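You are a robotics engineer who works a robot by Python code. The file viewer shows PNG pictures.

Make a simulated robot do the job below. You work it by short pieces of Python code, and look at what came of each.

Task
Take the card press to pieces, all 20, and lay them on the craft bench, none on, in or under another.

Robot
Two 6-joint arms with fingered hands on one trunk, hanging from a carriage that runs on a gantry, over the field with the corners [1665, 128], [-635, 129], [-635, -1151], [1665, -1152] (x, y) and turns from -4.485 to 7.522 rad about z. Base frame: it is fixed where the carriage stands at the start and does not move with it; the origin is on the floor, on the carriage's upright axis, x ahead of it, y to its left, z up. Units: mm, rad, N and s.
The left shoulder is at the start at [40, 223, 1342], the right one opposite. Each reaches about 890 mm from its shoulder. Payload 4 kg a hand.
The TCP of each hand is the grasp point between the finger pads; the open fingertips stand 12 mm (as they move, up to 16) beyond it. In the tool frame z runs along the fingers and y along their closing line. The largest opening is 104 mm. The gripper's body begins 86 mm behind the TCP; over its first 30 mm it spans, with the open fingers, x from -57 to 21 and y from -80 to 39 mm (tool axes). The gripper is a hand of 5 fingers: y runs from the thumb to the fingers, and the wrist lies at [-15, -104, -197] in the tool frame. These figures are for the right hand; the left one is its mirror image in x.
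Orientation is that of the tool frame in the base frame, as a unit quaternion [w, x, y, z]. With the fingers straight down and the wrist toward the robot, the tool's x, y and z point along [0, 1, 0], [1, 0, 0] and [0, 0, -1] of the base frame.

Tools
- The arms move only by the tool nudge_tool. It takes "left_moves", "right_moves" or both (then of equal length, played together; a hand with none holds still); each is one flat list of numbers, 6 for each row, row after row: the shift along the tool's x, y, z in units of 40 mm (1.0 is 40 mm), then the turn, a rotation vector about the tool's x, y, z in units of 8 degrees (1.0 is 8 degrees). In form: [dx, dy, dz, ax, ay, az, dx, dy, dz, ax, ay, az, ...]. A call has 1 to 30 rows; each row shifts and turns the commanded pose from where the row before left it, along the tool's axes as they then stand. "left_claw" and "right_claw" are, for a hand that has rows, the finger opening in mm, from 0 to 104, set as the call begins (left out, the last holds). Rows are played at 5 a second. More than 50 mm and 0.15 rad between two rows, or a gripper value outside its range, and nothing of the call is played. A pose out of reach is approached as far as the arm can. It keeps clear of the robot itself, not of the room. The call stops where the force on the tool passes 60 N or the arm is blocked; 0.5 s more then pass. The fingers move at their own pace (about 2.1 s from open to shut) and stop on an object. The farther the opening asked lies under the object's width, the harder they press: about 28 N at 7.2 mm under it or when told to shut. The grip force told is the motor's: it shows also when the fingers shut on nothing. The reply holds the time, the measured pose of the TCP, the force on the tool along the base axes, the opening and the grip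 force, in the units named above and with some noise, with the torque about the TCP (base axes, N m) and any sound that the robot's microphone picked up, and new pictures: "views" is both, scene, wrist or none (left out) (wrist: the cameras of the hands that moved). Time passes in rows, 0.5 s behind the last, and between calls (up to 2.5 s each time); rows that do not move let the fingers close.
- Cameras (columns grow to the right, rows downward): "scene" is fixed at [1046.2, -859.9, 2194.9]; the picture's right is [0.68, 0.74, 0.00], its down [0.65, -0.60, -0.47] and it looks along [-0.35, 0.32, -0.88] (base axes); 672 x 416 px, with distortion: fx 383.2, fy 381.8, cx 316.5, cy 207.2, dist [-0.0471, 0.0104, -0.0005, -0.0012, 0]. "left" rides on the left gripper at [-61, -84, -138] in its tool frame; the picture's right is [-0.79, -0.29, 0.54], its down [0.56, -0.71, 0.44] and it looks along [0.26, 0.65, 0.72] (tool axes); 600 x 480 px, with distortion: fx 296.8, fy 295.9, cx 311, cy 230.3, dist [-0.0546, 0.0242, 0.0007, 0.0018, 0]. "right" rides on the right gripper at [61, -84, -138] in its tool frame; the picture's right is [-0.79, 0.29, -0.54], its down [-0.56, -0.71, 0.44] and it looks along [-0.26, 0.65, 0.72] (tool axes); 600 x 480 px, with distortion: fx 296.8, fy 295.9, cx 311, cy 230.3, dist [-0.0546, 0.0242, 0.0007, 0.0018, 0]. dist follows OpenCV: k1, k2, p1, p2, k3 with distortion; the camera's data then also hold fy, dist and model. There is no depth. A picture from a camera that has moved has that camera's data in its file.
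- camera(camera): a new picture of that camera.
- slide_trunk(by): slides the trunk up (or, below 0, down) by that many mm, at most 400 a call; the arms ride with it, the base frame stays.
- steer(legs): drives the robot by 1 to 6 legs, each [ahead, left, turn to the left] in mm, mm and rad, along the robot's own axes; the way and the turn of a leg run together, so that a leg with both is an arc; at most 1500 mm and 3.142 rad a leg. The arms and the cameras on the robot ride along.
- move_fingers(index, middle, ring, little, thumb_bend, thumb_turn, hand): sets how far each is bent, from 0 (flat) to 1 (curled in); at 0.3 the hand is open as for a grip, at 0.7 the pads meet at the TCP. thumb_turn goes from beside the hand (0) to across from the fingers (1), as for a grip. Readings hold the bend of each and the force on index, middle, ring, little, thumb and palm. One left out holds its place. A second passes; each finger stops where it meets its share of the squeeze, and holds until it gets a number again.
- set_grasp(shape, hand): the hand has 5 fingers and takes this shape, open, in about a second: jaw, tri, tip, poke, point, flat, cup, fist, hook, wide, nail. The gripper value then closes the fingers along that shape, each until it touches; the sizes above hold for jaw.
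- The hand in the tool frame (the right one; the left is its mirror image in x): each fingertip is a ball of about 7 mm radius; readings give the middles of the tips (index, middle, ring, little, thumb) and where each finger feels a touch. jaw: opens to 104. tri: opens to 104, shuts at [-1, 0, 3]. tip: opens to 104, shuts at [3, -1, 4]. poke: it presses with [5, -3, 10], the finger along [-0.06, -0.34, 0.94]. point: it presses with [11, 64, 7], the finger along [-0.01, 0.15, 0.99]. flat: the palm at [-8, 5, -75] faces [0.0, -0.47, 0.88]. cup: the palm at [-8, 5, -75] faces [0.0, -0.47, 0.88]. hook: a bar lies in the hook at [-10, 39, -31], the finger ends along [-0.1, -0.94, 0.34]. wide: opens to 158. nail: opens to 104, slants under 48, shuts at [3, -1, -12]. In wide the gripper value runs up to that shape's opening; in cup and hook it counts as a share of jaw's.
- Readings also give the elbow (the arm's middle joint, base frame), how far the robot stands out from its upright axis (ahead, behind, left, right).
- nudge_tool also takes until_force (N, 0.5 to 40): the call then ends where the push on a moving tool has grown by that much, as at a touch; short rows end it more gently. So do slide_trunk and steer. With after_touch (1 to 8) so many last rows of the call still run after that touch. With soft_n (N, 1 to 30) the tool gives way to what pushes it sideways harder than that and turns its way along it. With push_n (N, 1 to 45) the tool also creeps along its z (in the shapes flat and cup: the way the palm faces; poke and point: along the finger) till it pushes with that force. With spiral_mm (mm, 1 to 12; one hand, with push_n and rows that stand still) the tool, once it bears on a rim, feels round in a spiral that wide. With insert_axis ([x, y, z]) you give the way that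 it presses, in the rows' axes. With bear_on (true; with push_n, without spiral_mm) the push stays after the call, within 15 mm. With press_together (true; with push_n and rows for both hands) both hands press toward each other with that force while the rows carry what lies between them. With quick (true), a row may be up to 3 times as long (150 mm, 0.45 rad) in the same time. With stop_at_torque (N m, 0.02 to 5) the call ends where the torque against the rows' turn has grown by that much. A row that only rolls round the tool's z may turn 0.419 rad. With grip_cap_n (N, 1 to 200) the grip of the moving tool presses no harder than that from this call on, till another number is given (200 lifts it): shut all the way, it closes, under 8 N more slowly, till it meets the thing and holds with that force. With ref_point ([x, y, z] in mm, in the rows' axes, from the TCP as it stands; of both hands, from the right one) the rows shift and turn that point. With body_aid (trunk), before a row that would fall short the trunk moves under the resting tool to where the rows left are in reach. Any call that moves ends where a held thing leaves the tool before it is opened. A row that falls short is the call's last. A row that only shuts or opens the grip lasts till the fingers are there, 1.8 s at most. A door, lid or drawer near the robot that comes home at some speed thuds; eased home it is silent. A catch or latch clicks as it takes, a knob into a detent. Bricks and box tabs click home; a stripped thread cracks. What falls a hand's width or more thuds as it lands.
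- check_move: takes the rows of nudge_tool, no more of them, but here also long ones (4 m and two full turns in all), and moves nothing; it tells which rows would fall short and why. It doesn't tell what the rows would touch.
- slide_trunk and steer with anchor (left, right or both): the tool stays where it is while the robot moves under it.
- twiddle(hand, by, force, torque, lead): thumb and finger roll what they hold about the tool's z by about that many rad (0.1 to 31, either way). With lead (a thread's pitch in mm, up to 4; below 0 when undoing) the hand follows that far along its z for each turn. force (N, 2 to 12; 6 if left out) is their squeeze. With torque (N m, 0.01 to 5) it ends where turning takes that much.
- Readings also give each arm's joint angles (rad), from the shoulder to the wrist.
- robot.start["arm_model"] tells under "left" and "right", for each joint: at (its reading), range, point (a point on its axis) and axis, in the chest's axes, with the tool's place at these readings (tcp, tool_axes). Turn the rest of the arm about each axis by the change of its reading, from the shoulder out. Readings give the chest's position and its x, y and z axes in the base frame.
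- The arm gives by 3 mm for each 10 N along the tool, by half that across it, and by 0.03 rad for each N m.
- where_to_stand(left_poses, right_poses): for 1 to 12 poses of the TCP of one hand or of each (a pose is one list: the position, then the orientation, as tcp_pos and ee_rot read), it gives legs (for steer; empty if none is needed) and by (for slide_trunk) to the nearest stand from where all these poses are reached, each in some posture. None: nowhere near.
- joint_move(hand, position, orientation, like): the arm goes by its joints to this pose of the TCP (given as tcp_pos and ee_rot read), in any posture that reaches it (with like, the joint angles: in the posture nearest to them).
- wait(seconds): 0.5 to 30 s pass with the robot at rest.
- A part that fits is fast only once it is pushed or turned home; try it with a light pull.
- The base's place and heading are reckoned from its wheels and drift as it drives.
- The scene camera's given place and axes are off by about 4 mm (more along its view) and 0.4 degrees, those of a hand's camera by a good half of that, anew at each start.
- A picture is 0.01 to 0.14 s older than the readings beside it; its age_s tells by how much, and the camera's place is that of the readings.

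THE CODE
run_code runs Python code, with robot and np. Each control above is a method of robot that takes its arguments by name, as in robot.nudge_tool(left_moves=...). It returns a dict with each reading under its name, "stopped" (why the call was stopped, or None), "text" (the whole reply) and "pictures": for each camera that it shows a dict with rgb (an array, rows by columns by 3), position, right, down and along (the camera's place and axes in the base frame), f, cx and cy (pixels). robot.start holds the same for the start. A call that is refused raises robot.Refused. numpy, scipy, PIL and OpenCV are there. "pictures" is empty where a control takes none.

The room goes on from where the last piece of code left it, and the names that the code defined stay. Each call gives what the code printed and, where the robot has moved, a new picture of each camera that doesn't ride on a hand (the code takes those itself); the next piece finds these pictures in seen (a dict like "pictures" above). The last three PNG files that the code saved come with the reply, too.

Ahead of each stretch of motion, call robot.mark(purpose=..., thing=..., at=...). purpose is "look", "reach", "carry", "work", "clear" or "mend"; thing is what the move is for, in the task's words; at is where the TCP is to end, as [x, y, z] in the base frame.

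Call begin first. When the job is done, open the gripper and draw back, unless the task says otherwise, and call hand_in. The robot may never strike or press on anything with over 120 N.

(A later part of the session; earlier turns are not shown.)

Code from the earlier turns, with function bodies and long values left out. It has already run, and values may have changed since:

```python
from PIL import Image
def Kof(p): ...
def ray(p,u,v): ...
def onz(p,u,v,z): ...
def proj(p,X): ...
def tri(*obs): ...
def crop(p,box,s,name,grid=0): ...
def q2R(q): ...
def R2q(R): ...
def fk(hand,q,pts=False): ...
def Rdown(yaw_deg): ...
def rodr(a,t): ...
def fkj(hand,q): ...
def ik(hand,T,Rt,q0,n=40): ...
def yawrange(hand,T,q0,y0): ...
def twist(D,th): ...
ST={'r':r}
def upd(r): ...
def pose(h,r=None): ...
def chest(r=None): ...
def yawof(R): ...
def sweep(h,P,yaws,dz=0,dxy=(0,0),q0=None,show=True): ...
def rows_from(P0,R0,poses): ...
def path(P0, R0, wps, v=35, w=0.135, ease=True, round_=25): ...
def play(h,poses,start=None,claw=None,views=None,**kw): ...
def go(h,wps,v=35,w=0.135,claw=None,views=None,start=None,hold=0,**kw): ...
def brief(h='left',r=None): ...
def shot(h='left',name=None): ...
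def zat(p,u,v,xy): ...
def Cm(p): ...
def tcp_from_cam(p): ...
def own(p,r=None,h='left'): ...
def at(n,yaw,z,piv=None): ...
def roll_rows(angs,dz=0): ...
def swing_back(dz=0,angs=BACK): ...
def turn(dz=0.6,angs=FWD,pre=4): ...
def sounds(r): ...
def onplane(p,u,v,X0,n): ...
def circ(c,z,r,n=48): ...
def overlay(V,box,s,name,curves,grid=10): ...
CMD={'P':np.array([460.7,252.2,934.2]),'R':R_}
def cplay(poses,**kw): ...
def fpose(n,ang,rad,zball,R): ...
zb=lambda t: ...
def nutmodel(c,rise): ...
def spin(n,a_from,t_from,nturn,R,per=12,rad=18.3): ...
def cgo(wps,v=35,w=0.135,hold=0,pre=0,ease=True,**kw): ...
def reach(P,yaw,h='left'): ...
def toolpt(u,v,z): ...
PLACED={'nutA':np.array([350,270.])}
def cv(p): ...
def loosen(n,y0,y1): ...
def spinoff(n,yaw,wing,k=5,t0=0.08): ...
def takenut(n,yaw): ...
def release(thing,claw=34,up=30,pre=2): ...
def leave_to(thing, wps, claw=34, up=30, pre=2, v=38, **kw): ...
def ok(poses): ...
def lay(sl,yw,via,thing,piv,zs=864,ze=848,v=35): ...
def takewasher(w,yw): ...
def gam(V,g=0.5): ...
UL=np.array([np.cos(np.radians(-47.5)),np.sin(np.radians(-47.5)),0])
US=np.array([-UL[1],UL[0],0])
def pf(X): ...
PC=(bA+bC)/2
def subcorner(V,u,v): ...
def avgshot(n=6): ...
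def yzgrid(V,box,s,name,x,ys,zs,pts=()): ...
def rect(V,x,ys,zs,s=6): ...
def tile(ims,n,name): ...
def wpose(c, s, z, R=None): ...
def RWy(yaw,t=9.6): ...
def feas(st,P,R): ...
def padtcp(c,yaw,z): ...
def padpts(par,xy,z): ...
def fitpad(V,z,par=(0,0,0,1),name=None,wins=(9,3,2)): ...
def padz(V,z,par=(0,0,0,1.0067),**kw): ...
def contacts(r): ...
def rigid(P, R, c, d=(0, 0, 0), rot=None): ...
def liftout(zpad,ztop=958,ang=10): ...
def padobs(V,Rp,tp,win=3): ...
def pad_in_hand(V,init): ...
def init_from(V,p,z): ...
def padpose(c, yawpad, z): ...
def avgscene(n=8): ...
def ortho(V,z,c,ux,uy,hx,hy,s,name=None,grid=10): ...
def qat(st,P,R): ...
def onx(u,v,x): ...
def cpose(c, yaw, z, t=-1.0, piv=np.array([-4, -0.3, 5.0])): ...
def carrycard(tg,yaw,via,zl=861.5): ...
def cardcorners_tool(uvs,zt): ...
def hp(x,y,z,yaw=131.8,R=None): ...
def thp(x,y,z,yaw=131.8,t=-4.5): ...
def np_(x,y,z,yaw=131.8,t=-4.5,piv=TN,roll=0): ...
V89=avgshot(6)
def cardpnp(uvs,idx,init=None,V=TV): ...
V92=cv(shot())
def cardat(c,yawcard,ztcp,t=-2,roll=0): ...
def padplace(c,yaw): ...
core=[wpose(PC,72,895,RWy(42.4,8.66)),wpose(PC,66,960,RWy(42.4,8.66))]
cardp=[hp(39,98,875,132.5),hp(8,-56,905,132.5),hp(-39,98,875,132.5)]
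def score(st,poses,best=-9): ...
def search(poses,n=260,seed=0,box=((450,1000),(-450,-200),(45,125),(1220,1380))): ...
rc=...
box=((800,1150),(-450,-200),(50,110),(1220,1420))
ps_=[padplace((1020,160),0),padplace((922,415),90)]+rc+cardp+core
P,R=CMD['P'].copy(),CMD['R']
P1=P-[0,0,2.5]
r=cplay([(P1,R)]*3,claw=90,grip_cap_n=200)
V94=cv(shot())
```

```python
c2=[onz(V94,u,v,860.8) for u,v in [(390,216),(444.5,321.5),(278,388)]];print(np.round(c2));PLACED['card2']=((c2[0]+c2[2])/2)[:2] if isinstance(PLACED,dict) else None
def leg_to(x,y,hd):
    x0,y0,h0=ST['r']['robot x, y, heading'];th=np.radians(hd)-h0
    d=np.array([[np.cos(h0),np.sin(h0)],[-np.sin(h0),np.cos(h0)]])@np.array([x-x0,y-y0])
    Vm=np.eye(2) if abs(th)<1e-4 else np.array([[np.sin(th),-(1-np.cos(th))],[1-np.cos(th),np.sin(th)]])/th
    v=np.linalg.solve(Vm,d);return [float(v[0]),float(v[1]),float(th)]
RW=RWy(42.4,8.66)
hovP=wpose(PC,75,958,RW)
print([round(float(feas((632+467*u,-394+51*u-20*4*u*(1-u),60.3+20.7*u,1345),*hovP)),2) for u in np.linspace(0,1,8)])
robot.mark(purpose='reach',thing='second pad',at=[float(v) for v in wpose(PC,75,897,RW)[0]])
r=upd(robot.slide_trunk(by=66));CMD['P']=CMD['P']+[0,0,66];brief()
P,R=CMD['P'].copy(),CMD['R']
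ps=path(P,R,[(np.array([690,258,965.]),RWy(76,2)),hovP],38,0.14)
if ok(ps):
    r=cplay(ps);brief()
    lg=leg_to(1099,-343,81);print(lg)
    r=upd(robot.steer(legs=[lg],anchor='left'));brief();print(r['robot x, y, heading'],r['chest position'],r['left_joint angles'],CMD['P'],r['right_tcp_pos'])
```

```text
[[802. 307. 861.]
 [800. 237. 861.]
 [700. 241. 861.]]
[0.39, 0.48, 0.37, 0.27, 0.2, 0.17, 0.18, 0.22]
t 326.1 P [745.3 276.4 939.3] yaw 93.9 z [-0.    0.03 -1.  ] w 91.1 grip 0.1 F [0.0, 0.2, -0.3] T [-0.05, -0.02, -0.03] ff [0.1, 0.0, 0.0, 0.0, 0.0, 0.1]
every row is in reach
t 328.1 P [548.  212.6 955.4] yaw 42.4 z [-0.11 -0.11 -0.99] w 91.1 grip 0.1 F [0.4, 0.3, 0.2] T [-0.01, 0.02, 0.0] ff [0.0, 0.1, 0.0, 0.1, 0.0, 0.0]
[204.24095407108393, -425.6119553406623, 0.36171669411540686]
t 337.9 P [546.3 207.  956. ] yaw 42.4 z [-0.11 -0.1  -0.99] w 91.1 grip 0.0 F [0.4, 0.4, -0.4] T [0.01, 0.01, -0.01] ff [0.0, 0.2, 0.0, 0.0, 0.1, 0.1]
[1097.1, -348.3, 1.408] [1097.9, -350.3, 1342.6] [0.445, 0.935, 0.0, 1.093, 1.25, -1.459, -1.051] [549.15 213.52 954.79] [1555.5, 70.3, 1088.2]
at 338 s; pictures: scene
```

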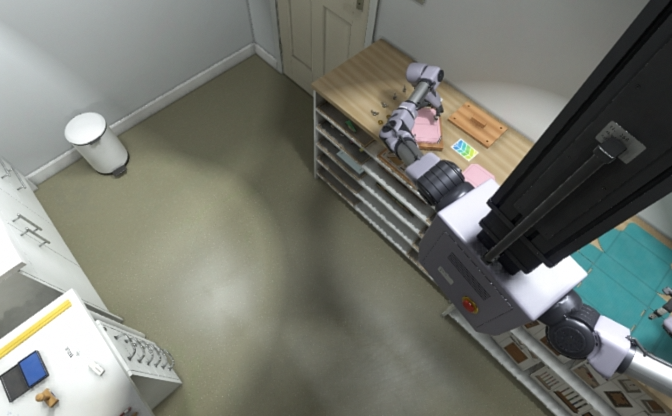

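```python
r=upd(robot.set_grasp(shape='wide',hand='left'))
r=upd(robot.move_fingers(ring=.92,little=.92,thumb_bend=.30,thumb_turn=.98,hand='left'));print(r['left_fingertips'],r['left_bend'])
V95=avgshot(8);pz=padz(V95,898.6,(-4,2,.01,1.0067));print(pz)
ortho(V95,pz[1],PC,UL,US,125,95,4.5,'o.png');ortho(V95,pz[1]-10.8,PC,UL,US,125,95,4.5,'o2.png')
```

```text
[[-13.4, 84.4, -18.0], [9.3, 85.7, -15.8], [28.2, 31.1, -4.5], [49.4, 33.8, -13.0], [-2.2, -59.6, 2.8]] [0.11, 0.14, 0.54, 0.5, 0.34, 0.96]
(array([-120.19,    5.03,    0.26]), np.float64(920.9666947113025), 36, 0.09)
at 340 s; pictures: scene, o.png, o2.png
```

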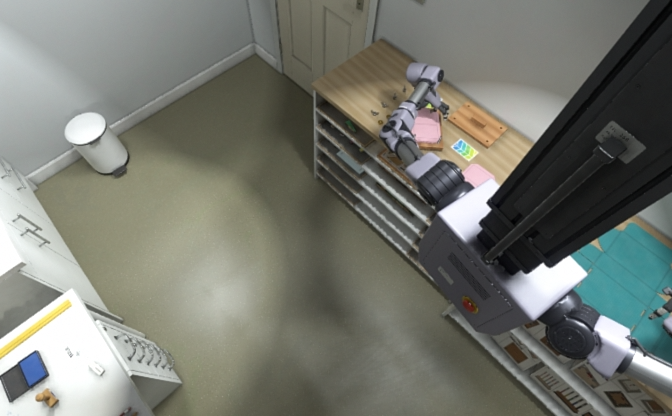

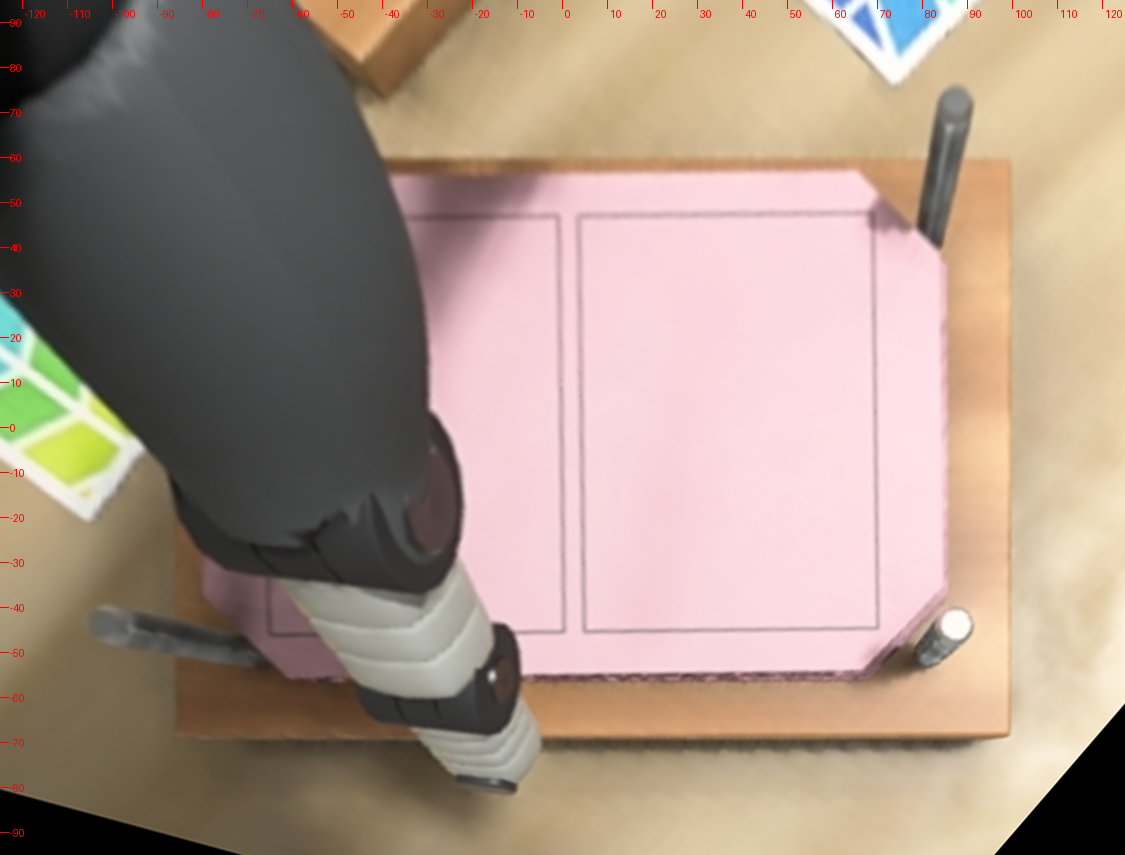

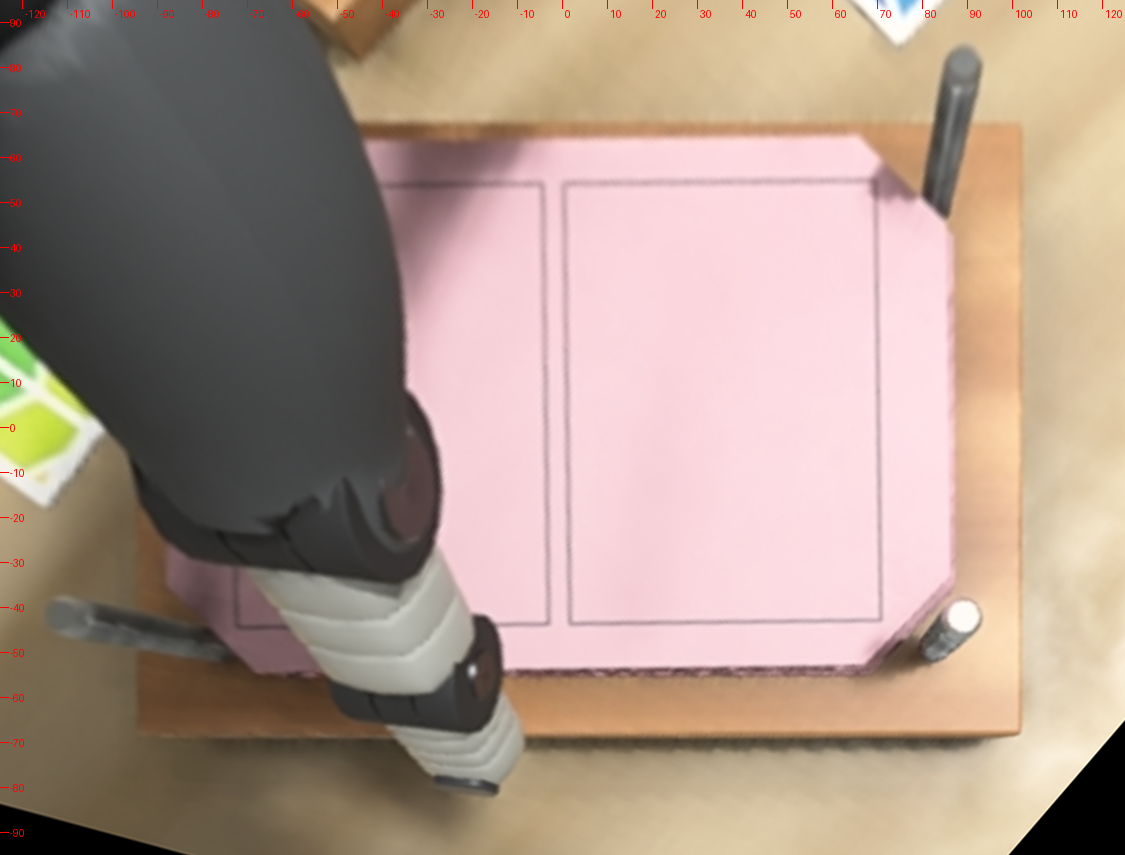

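```python
V95=avgshot(8);pz=padz(V95,899,(-5,10,.01,1.0067));print(pz)
ortho(V95,pz[1]-10.8,PC,UL,US,125,95,4.5,'o2.png');Image.fromarray(V95['rgb']).resize((1200,960),Image.BICUBIC).save('l.png')
```

```text
(array([-5.04,  9.57,  0.69]), np.float64(899.6604385086838), 91, 0.26)
at 340 s; pictures: o2.png, l.png
```

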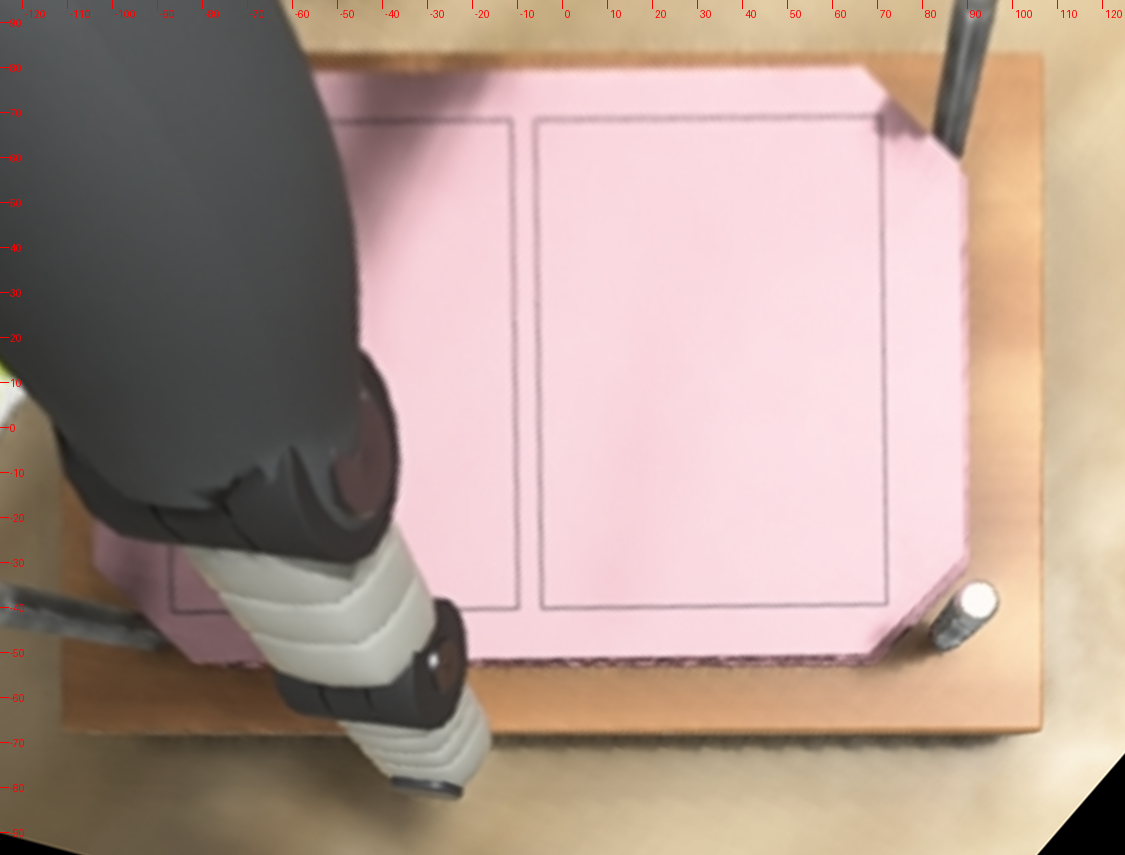

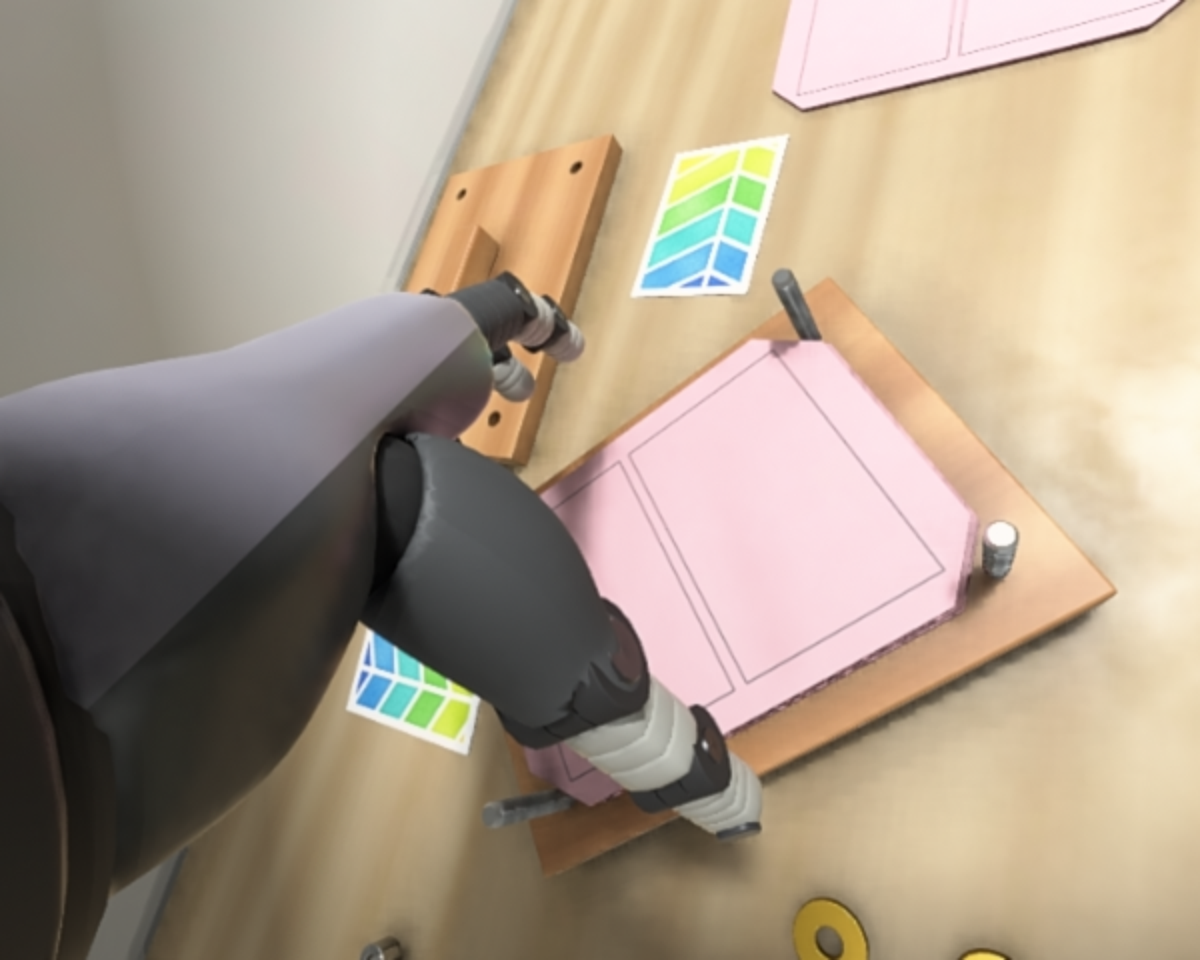

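```python
CMD['P']=CMD['P']-(-2.3*UL+7.8*US)
pc=PC-1.0*UL
RW=RWy(42.6,8.66)
ps=path(CMD['P'],CMD['R'],[wpose(pc,75,930,RW),wpose(pc,75,908,RW)],26,.1)+[wpose(pc,s,z,RW) for s,z in [(74.5,902),(72,899),(69,898.1),(66,898.0)]]
r=cplay(ps);brief();print(r['left_fingertips'],r.get('left_touch'),contacts(r))
V96=avgshot(6);pz=padz(V96,899.6,(-1,-2,.0,1.0067));print(pz)
Image.fromarray(V96['rgb']).resize((1200,960),Image.BICUBIC).save('l.png')
print([pf(CMD['P']+CMD['R']@np.array(r['left_fingertips'][i])).round(1) for i in (0,1,4)])
```

```text
t 342.1 P [543.6 207.7 896.8] yaw 42.4 z [-0.11 -0.1  -0.99] w 132.2 grip 0.2 F [0.7, -0.1, 0.8] T [0.0, 0.02, -0.03] ff [0.2, 0.1, 0.0, 0.0, 0.0, 0.0]
[[-13.4, 84.4, -18.0], [9.3, 85.7, -15.8], [25.1, -16.9, -47.3], [39.8, -18.7, -39.4], [-2.2, -59.6, 2.8]] None []
(array([-3.  , -2.12, -0.12]), np.float64(898.4438832815499), 93, 0.2)
[array([ 10.3,  65. , 899.9]), array([-12.4,  65.9, 897.5]), array([ -0.7, -80.5, 901. ])]
at 342 s; pictures: scene, l.png
```

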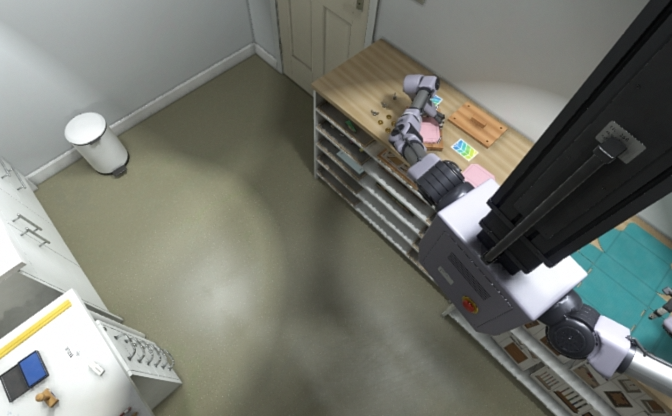

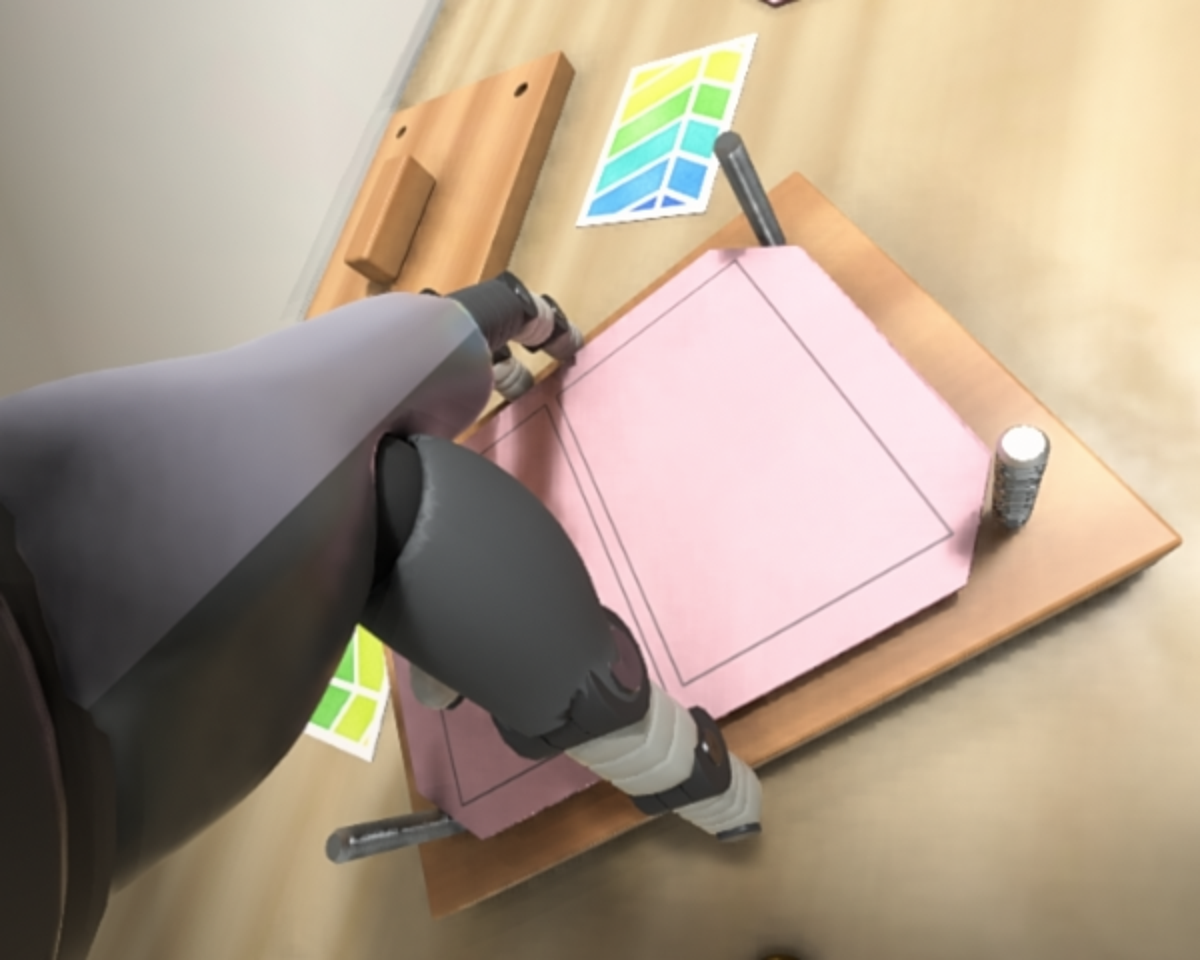

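```python
pc=PC-2.0*UL
RW=RWy(42.5,8.66)@rodr([0,1,0],np.radians(2.0))
r=cplay([wpose(pc,64.5,896.9,RW)]*1,grip_cap_n=5);print(r['left_finger forces'],r.get('left_touch'))
r=upd(robot.move_fingers(thumb_bend=.56,hand='left'));print(r['left_finger forces'],r['left_bend'],r['left_fingertips'],r.get('left_touch'),contacts(r))
V97=avgshot(4);pz=padz(V97,898.4,(-2,-3,.0,1.0067));print(pz)
ortho(V97,887.6,PC,UL,US,125,95,4.5,'o2.png')
```

```text
[0.5, 0.3, 0.0, 0.0, 0.0, 0.0] [[-14.7, 79.7, -14.8], [9.3, 80.2, -13.7], None, None, None]
[2.1, 1.2, 0.0, 0.0, 3.6, 0.0] [0.1, 0.13, 0.92, 0.89, 0.34, 0.99] [[-13.8, 85.8, -18.0], [9.7, 87.8, -16.8], [25.1, -16.9, -47.3], [39.6, -18.9, -47.5], [0.2, -46.9, 3.8]] [[-14.1, 81.1, -17.8], [10.5, 82.3, -16.1], None, None, [-0.5, -41.3, 2.0]] [('idx', 0.5, 2.1), ('mid', 0.2, 1.2), ('thb', 0.9, 3.6)]
(array([-0.99, -0.94, -1.15]), np.float64(898.0780194797436), 90, 0.27)
at 344 s; pictures: scene, o2.png
```

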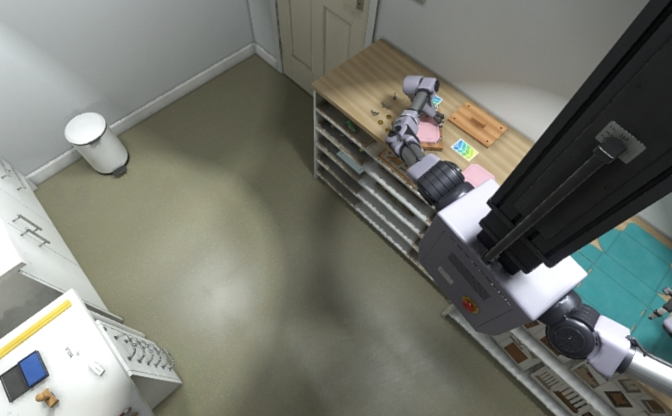

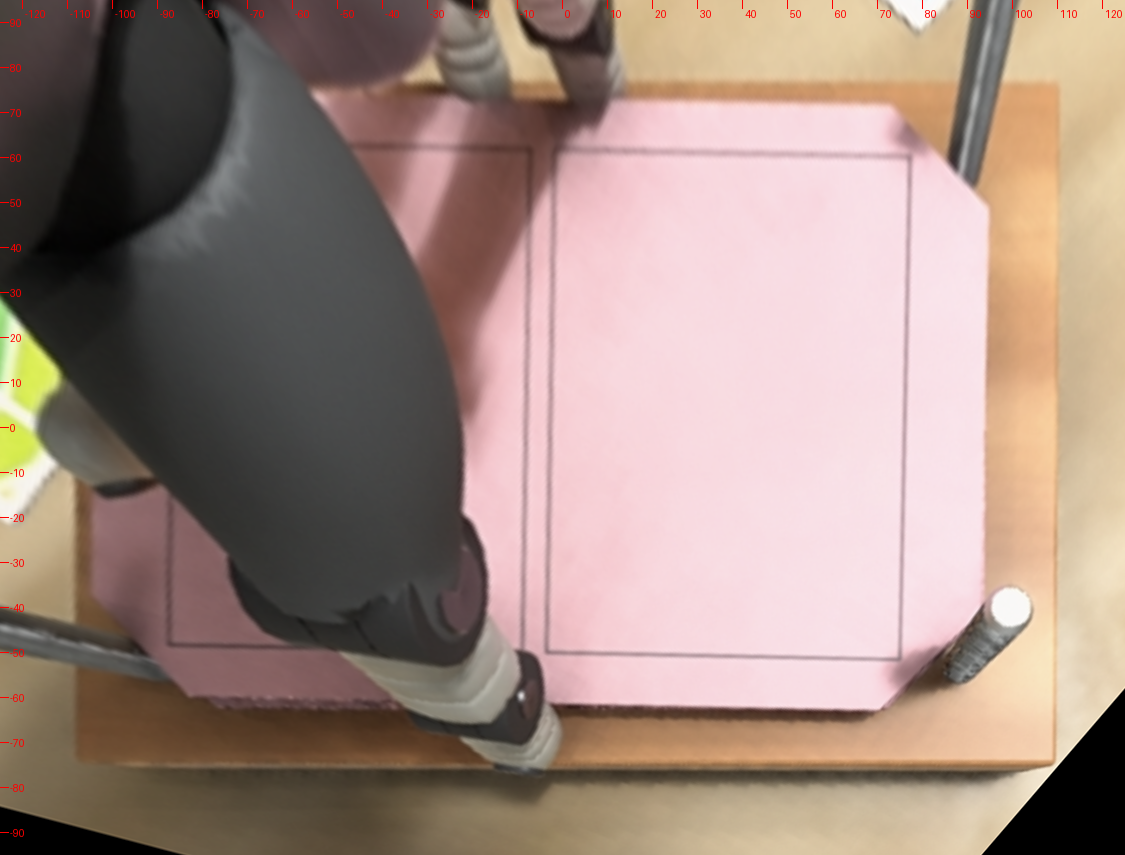

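```python
FC=np.array([0.8,1.1,-0.15])
def centre_lift(pz,dz=6):
    (dx,dy,th),zt=pz[0],pz[1];c=PC+dx*UL+dy*US+[0,0,zt]
    return rigid(CMD['P'],CMD['R'],c,(FC[0]-dx)*UL+(FC[1]-dy)*US+[0,0,dz],rodr([0,0,1],np.radians(FC[2]-th)))
robot.mark(purpose='carry',thing='second pad',at=[1011.,167.,869.])
r=cplay([centre_lift(pz)]);print(contacts(r))
V98=avgshot(3);pz=padz(V98,904,(.8,1.1,0,1.0067));print(pz)
Rp,tp=pad_in_hand(V98,init_from(V98,pz[0],pz[1]));print((CMD['R']@Rp)[:,2].round(3),pf(CMD['P']+CMD['R']@tp).round(1))
def padpath(tgs):
    wps=liftout(pz[1]);a=path(CMD['P'],CMD['R'],wps,16,0.075)
    return a[:-1]+path(*a[-2],[wps[-1]]+[padpose(*t) for t in tgs],36,.12,ease=False)
ps=padpath([((640,205),30,957),((760,182),14,950),((850,172),6,916),((960,166),1,890),((1015,165),0,879)])+[padpose((1028,165),0,874),padpose((1030,165),0,871.5)]
print(len(ps),np.abs(pz[0][:2]-FC[:2]).sum())
good=np.abs(pz[0][:2]-FC[:2]).sum()+abs(pz[0][2]-FC[2])*.7<2.2 and pz[1]>902 and ok(ps)
if good:
    r=cplay(ps);brief();print(contacts(r),r.get('left_joint angles'))
V99=cv(shot());Image.fromarray(V99['rgb']).resize((1200,960),Image.BICUBIC).save('l.png')
```

```text
[('idx', 0.1, 2.2), ('mid', -0.3, 1.4), ('thb', -1.6, 3.5)]
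(array([ 0.55,  0.72, -0.4 ]), np.float64(903.4211069140168), 94, 0.25)
[-0.01 -0.03  1.  ] [  0.6   1.  903.6]
22 0.6291039112334179
every row is in reach
t 349.4 P [1010.4  168.5  867.4] yaw 1.3 z [-0.19  0.02 -0.98] w 120.8 grip 4.1 F [1.2, 0.3, 0.2] T [0.01, 0.01, 0.01] ff [2.0, 1.4, 0.0, 0.1, 3.4, 0.0]
[('idx', -0.1, 2.0), ('mid', 0.8, 1.4), ('thb', -0.9, 3.4)] [0.354, -0.115, 0.0, 1.562, 0.342, -1.784, -1.269]
at 349 s; pictures: scene, l.png
```

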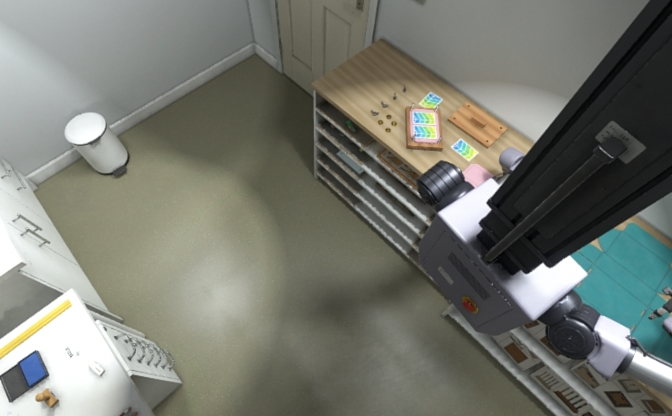

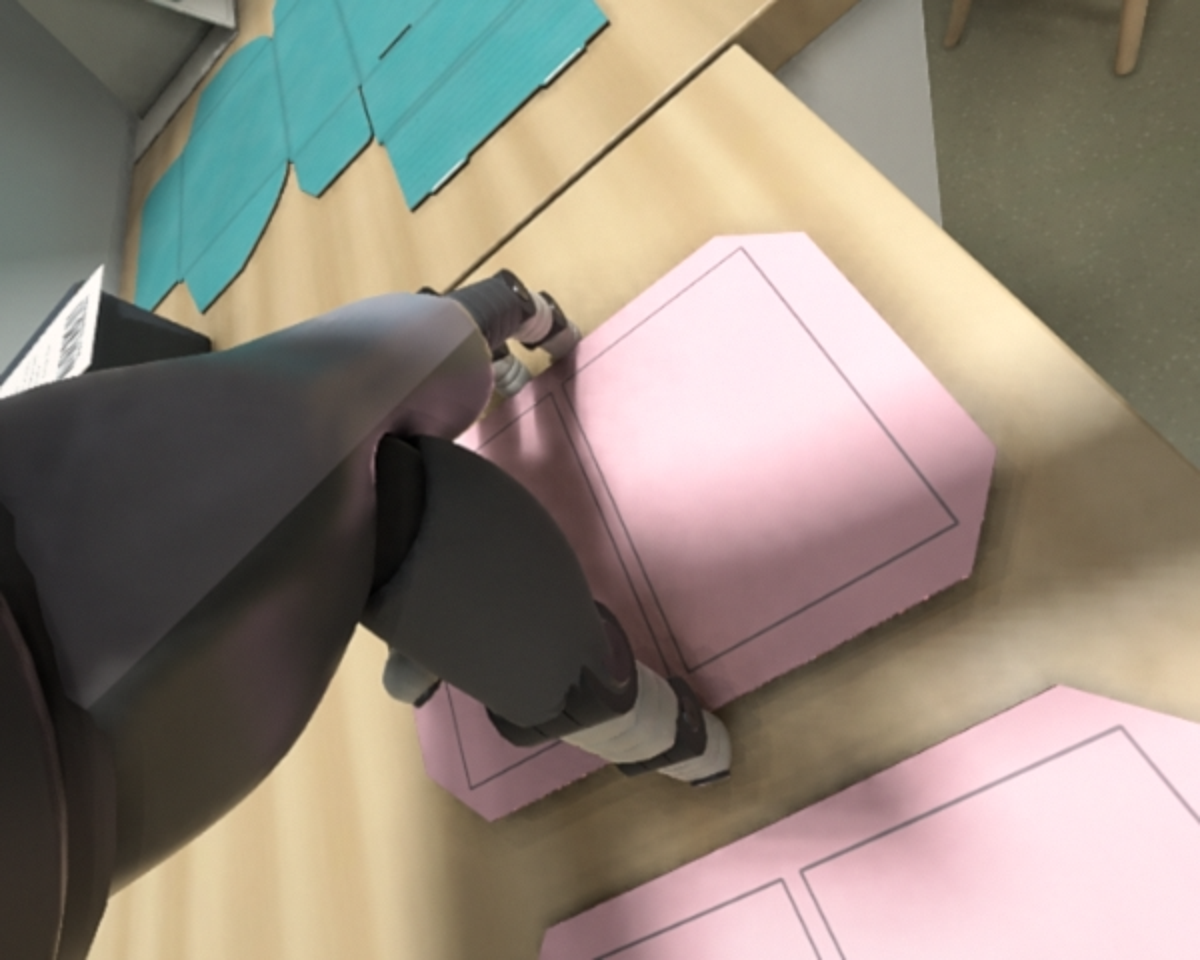

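```python
robot.mark(purpose='clear',thing='second pad',at=[1011.,167.,905.])
r=upd(robot.move_fingers(thumb_bend=.30,hand='left'));print(r['left_finger forces'])
V100=cv(shot());crop(V100,(150,100,520,440),2.5,'c.png')
PLACED['pad2']=(1030,165)
robot.mark(purpose='reach',thing='third card',at=[float(v) for v in np_(39,-54,894)[0]])
P,R=CMD['P'].copy(),CMD['R']
wps=[(P+[0,0,32],R),(np.array([900,185,945.]),RWy(28,6)),(np.array([740,205,972.]),RWy(72,2)),(np.array([610,195,972.]),RWy(110,-2)),np_(39,-52,938,132.5)]
ps=path(P,R,wps,40,.14);print(len(ps))
if ok(ps):
    r=cplay(ps,grip_cap_n=200);brief();print(r['left_joint angles'])
    r=upd(robot.set_grasp(shape='tri',hand='left'));print(r['left_fingertips'])
    V101=avgshot(8);pz=padz(V101,894.5,(0,0,0,1.0067));print(pz)
    ortho(V101,pz[1]+.8,PC,UL,US,125,95,4.5,'o.png');Image.fromarray(V101['rgb']).resize((1200,960),Image.BICUBIC).save('l.png')
print('board corner',pf(onz(V92,302,180,873)).round(1),pf(onz(V89,324.5,199.5,873)).round(1))
```

```text
[0.1, 0.0, 0.0, 0.0, 0.0, 0.0]
19
every row is in reach
t 355.0 P [526.1 176.2 952.1] yaw 132.6 z [-0.05  0.06 -1.  ] w 133.0 grip 0.0 F [-0.5, 0.0, 0.3] T [0.01, -0.02, -0.02] ff [0.1, 0.0, 0.0, 0.0, 0.0, 0.0]
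[-0.236, 1.058, 0.0, 1.695, 0.344, -1.079, 1.25]
[[-11.0, 60.5, 1.8], [10.9, 59.9, 3.2], [26.6, -7.3, -54.7], [42.3, -10.7, -60.4], [-0.2, -58.9, 1.5]]
(array([-2.68, -2.81, -0.03]), np.float64(895.1760019297925), 107, 0.2)
board corner [-71.1 112.1 873. ] [-70.3 113.  873. ]
at 356 s; pictures: scene, c.png, o.png, l.png
```

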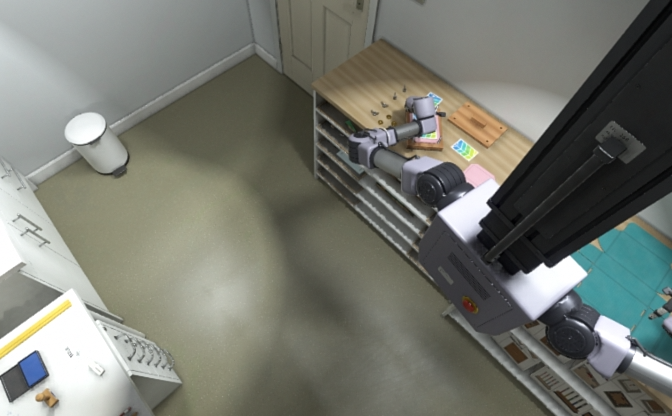

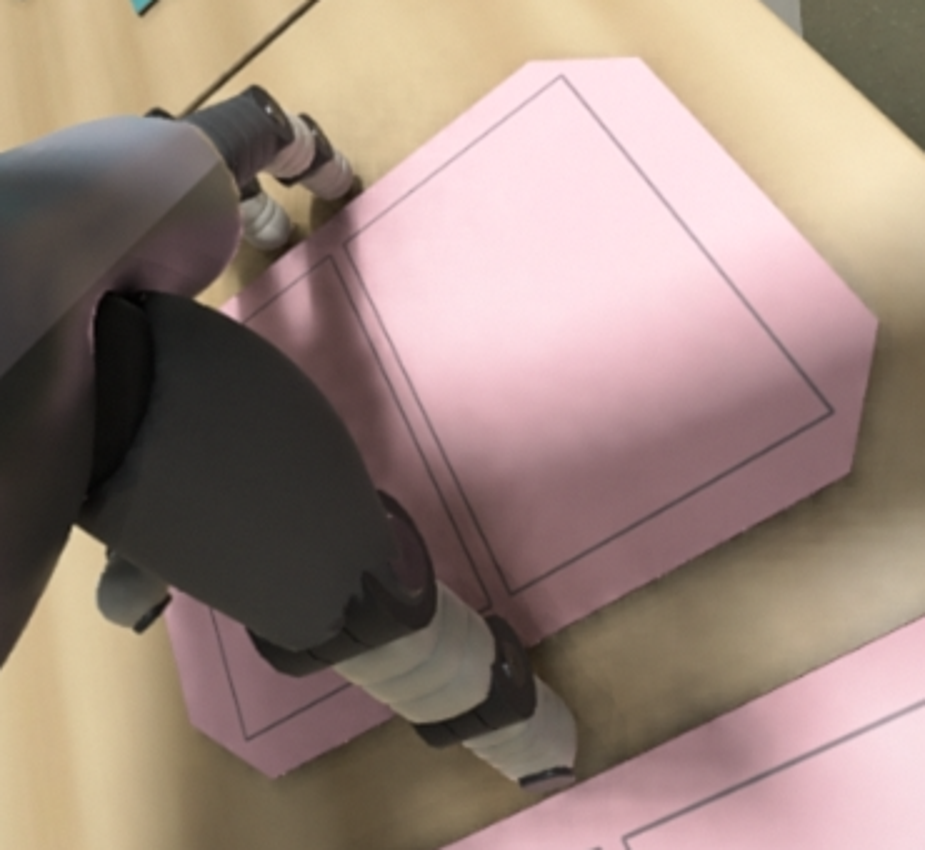

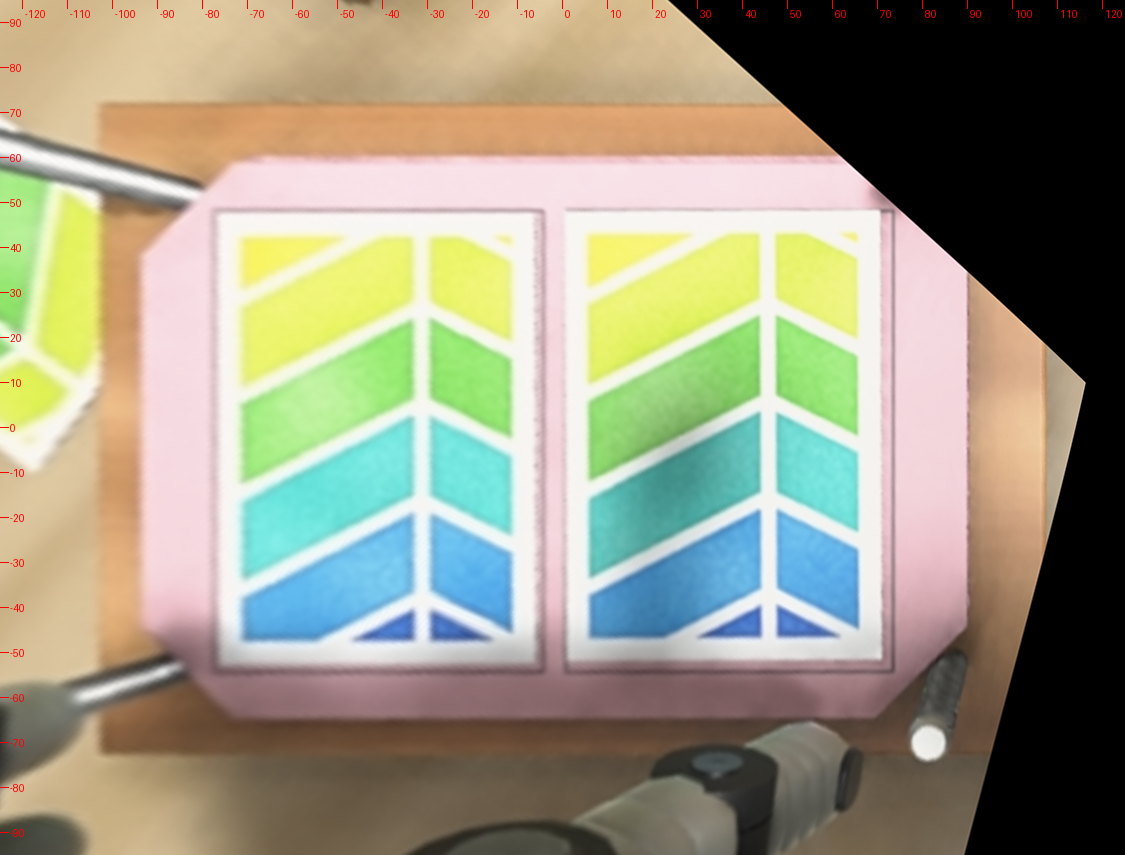

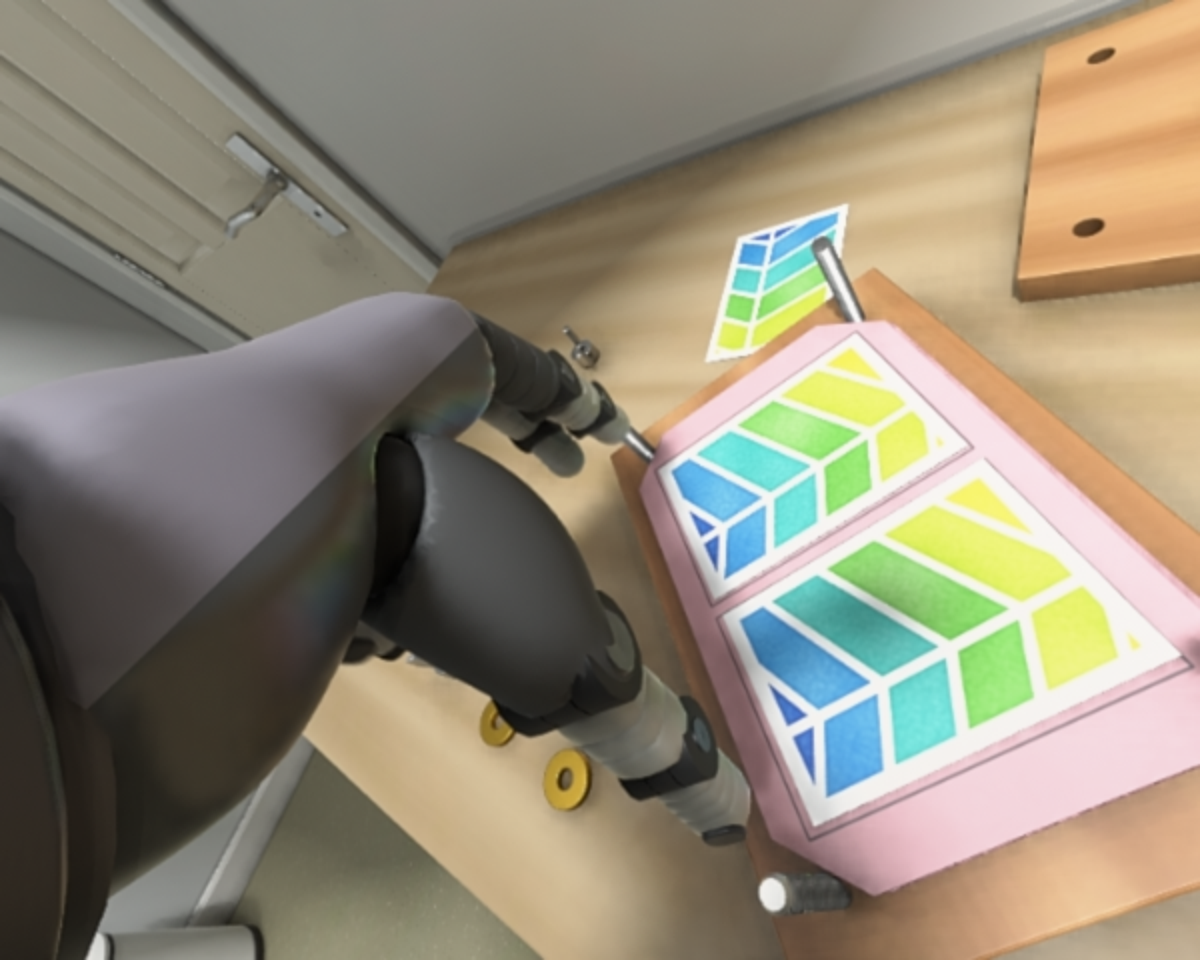

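```python
zt=pz[1];xc=35.7-1.3
def fixz(r,i,want=3.5,k=0.55):
    f=r['left_finger forces'][i]
    return -2.0 if f<0.3 else -(want-f)*k
ps=path(CMD['P'],CMD['R'],[np_(xc,-56,zt+6,132.5)],10,.1)+[np_(xc,-56,z,132.5) for z in (zt+2,zt-1.2)]
r=cplay(ps,claw=44);print(r['left_finger forces'],r['left_fingertips'][4],r.get('left_touch'))
z=zt-1.2+fixz(r,4);print(z)
robot.mark(purpose='work',thing='third card',at=[float(v) for v in np_(xc,5,z,132.5)[0]])
r=cplay([np_(xc,y,z,132.5) for y in (-55,-50,-41,-30,-19,-8,0,5)]);brief();print(r['left_fingertips'][4],r.get('left_touch'))
V102=avgshot(6);pz=padz(V102,zt-1.5,(-1,2,0,1.0067));print(pz)
ortho(V102,pz[1]+.8,PC+10*UL+30*US,UL,US,100,90,5,'o.png')
```

```text
[0.0, 0.0, 0.0, 0.0, 1.2, 0.1] [0.2, -30.3, 2.7] [None, None, None, None, [-3.6, -33.7, 12.2]]
892.7110019297925
t 362.1 P [562.8 220.1 909. ] yaw 132.5 z [-0.05  0.05 -1.  ] w 43.9 grip 0.1 F [-0.9, -2.1, 5.1] T [-0.13, -0.13, -0.03] ff [0.0, 0.0, 0.0, 0.0, 5.2, 0.0]
[-0.7, -30.0, 3.1] [None, None, None, None, [-4.8, -33.5, 12.5]]
(array([-0.58,  3.72,  0.72]), np.float64(893.1813032396988), 56, 0.18)
at 362 s; pictures: scene, o.png
```

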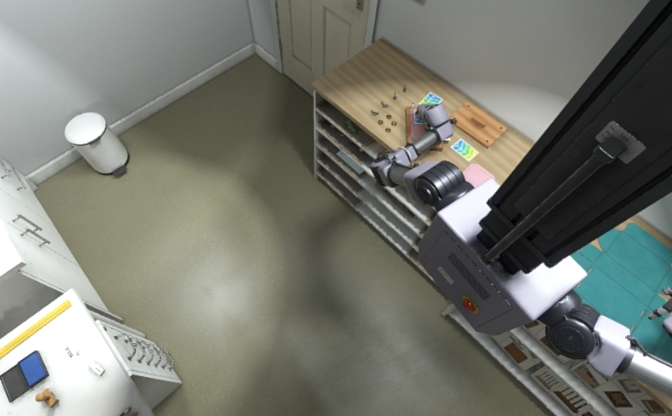

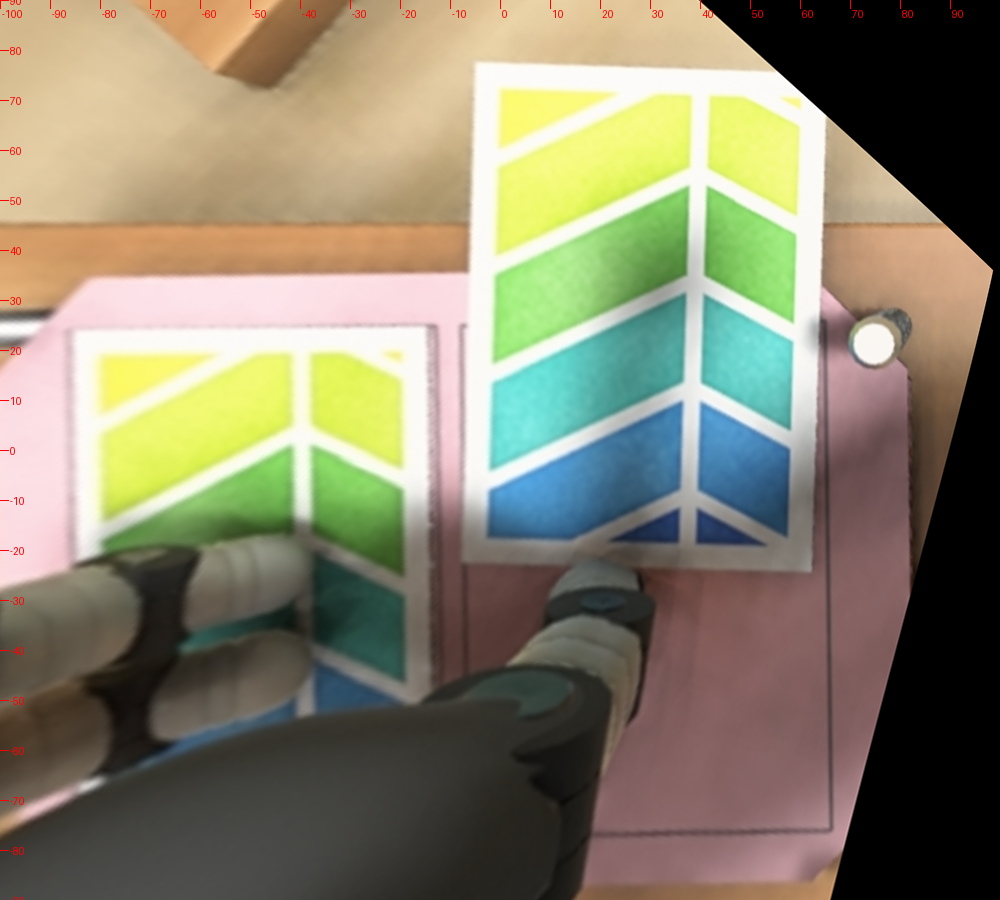

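```python
def overhang_hover(x,yaw,zt,push=None):
    P,R=CMD['P'].copy(),CMD['R'];a=pf(P)
    ps=([push] if push is not None else [])
    if push is not None: P,R=push;a=pf(P)
    t0=np.degrees(np.arcsin(-R[2,1]))
    ps+=[(P+[0,0,7],R)]
    for u,z in ((.22,zt+23),(.52,zt+23),(.82,zt+21),(1,zt+17)):
        ps.append(hp(a[0]+(x-a[0])*u,a[1]+(95-a[1])*u,z,R=RWy(132.5+(yaw-132.5)*u,t0*(1-u))))
    return ps
robot.mark(purpose='reach',thing='third card',at=[float(v) for v in hp(38,95.5,883)[0]])
r=cplay(overhang_hover(38,130.9,zt,np_(xc,8,z+.5,132.5)),claw=None);brief()
```

```text
t 363.8 P [656.4 256.9 913.6] yaw 130.6 z [-0.01 -0.   -1.  ] w 44.7 grip 0.0 F [-0.4, -0.1, -0.2] T [-0.01, 0.01, 0.0] ff [0.0, 0.0, 0.1, 0.0, 0.1, 0.1]
at 364 s; pictures: scene
```

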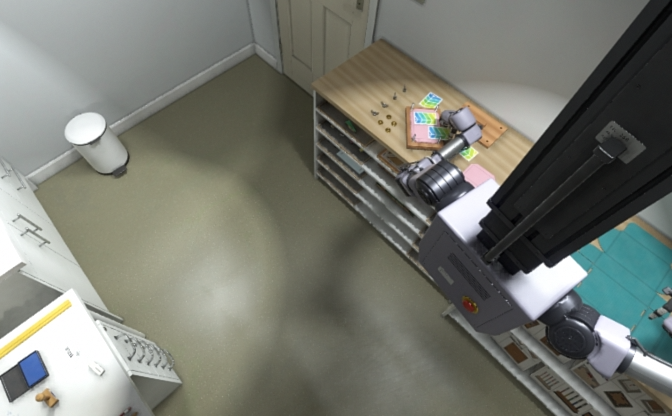

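```python
V103=avgshot(6);pz=padz(V103,zt,(-2,2.5,.01,1.0067));print(pz)
ortho(V103,pz[1]+.8,PC+30*UL+60*US,UL,US,80,80,6,'o.png')
```

```text
(array([-1.89,  0.44,  1.11]), np.float64(895.023313709781), 42, 0.04)
at 364 s; pictures: o.png
```

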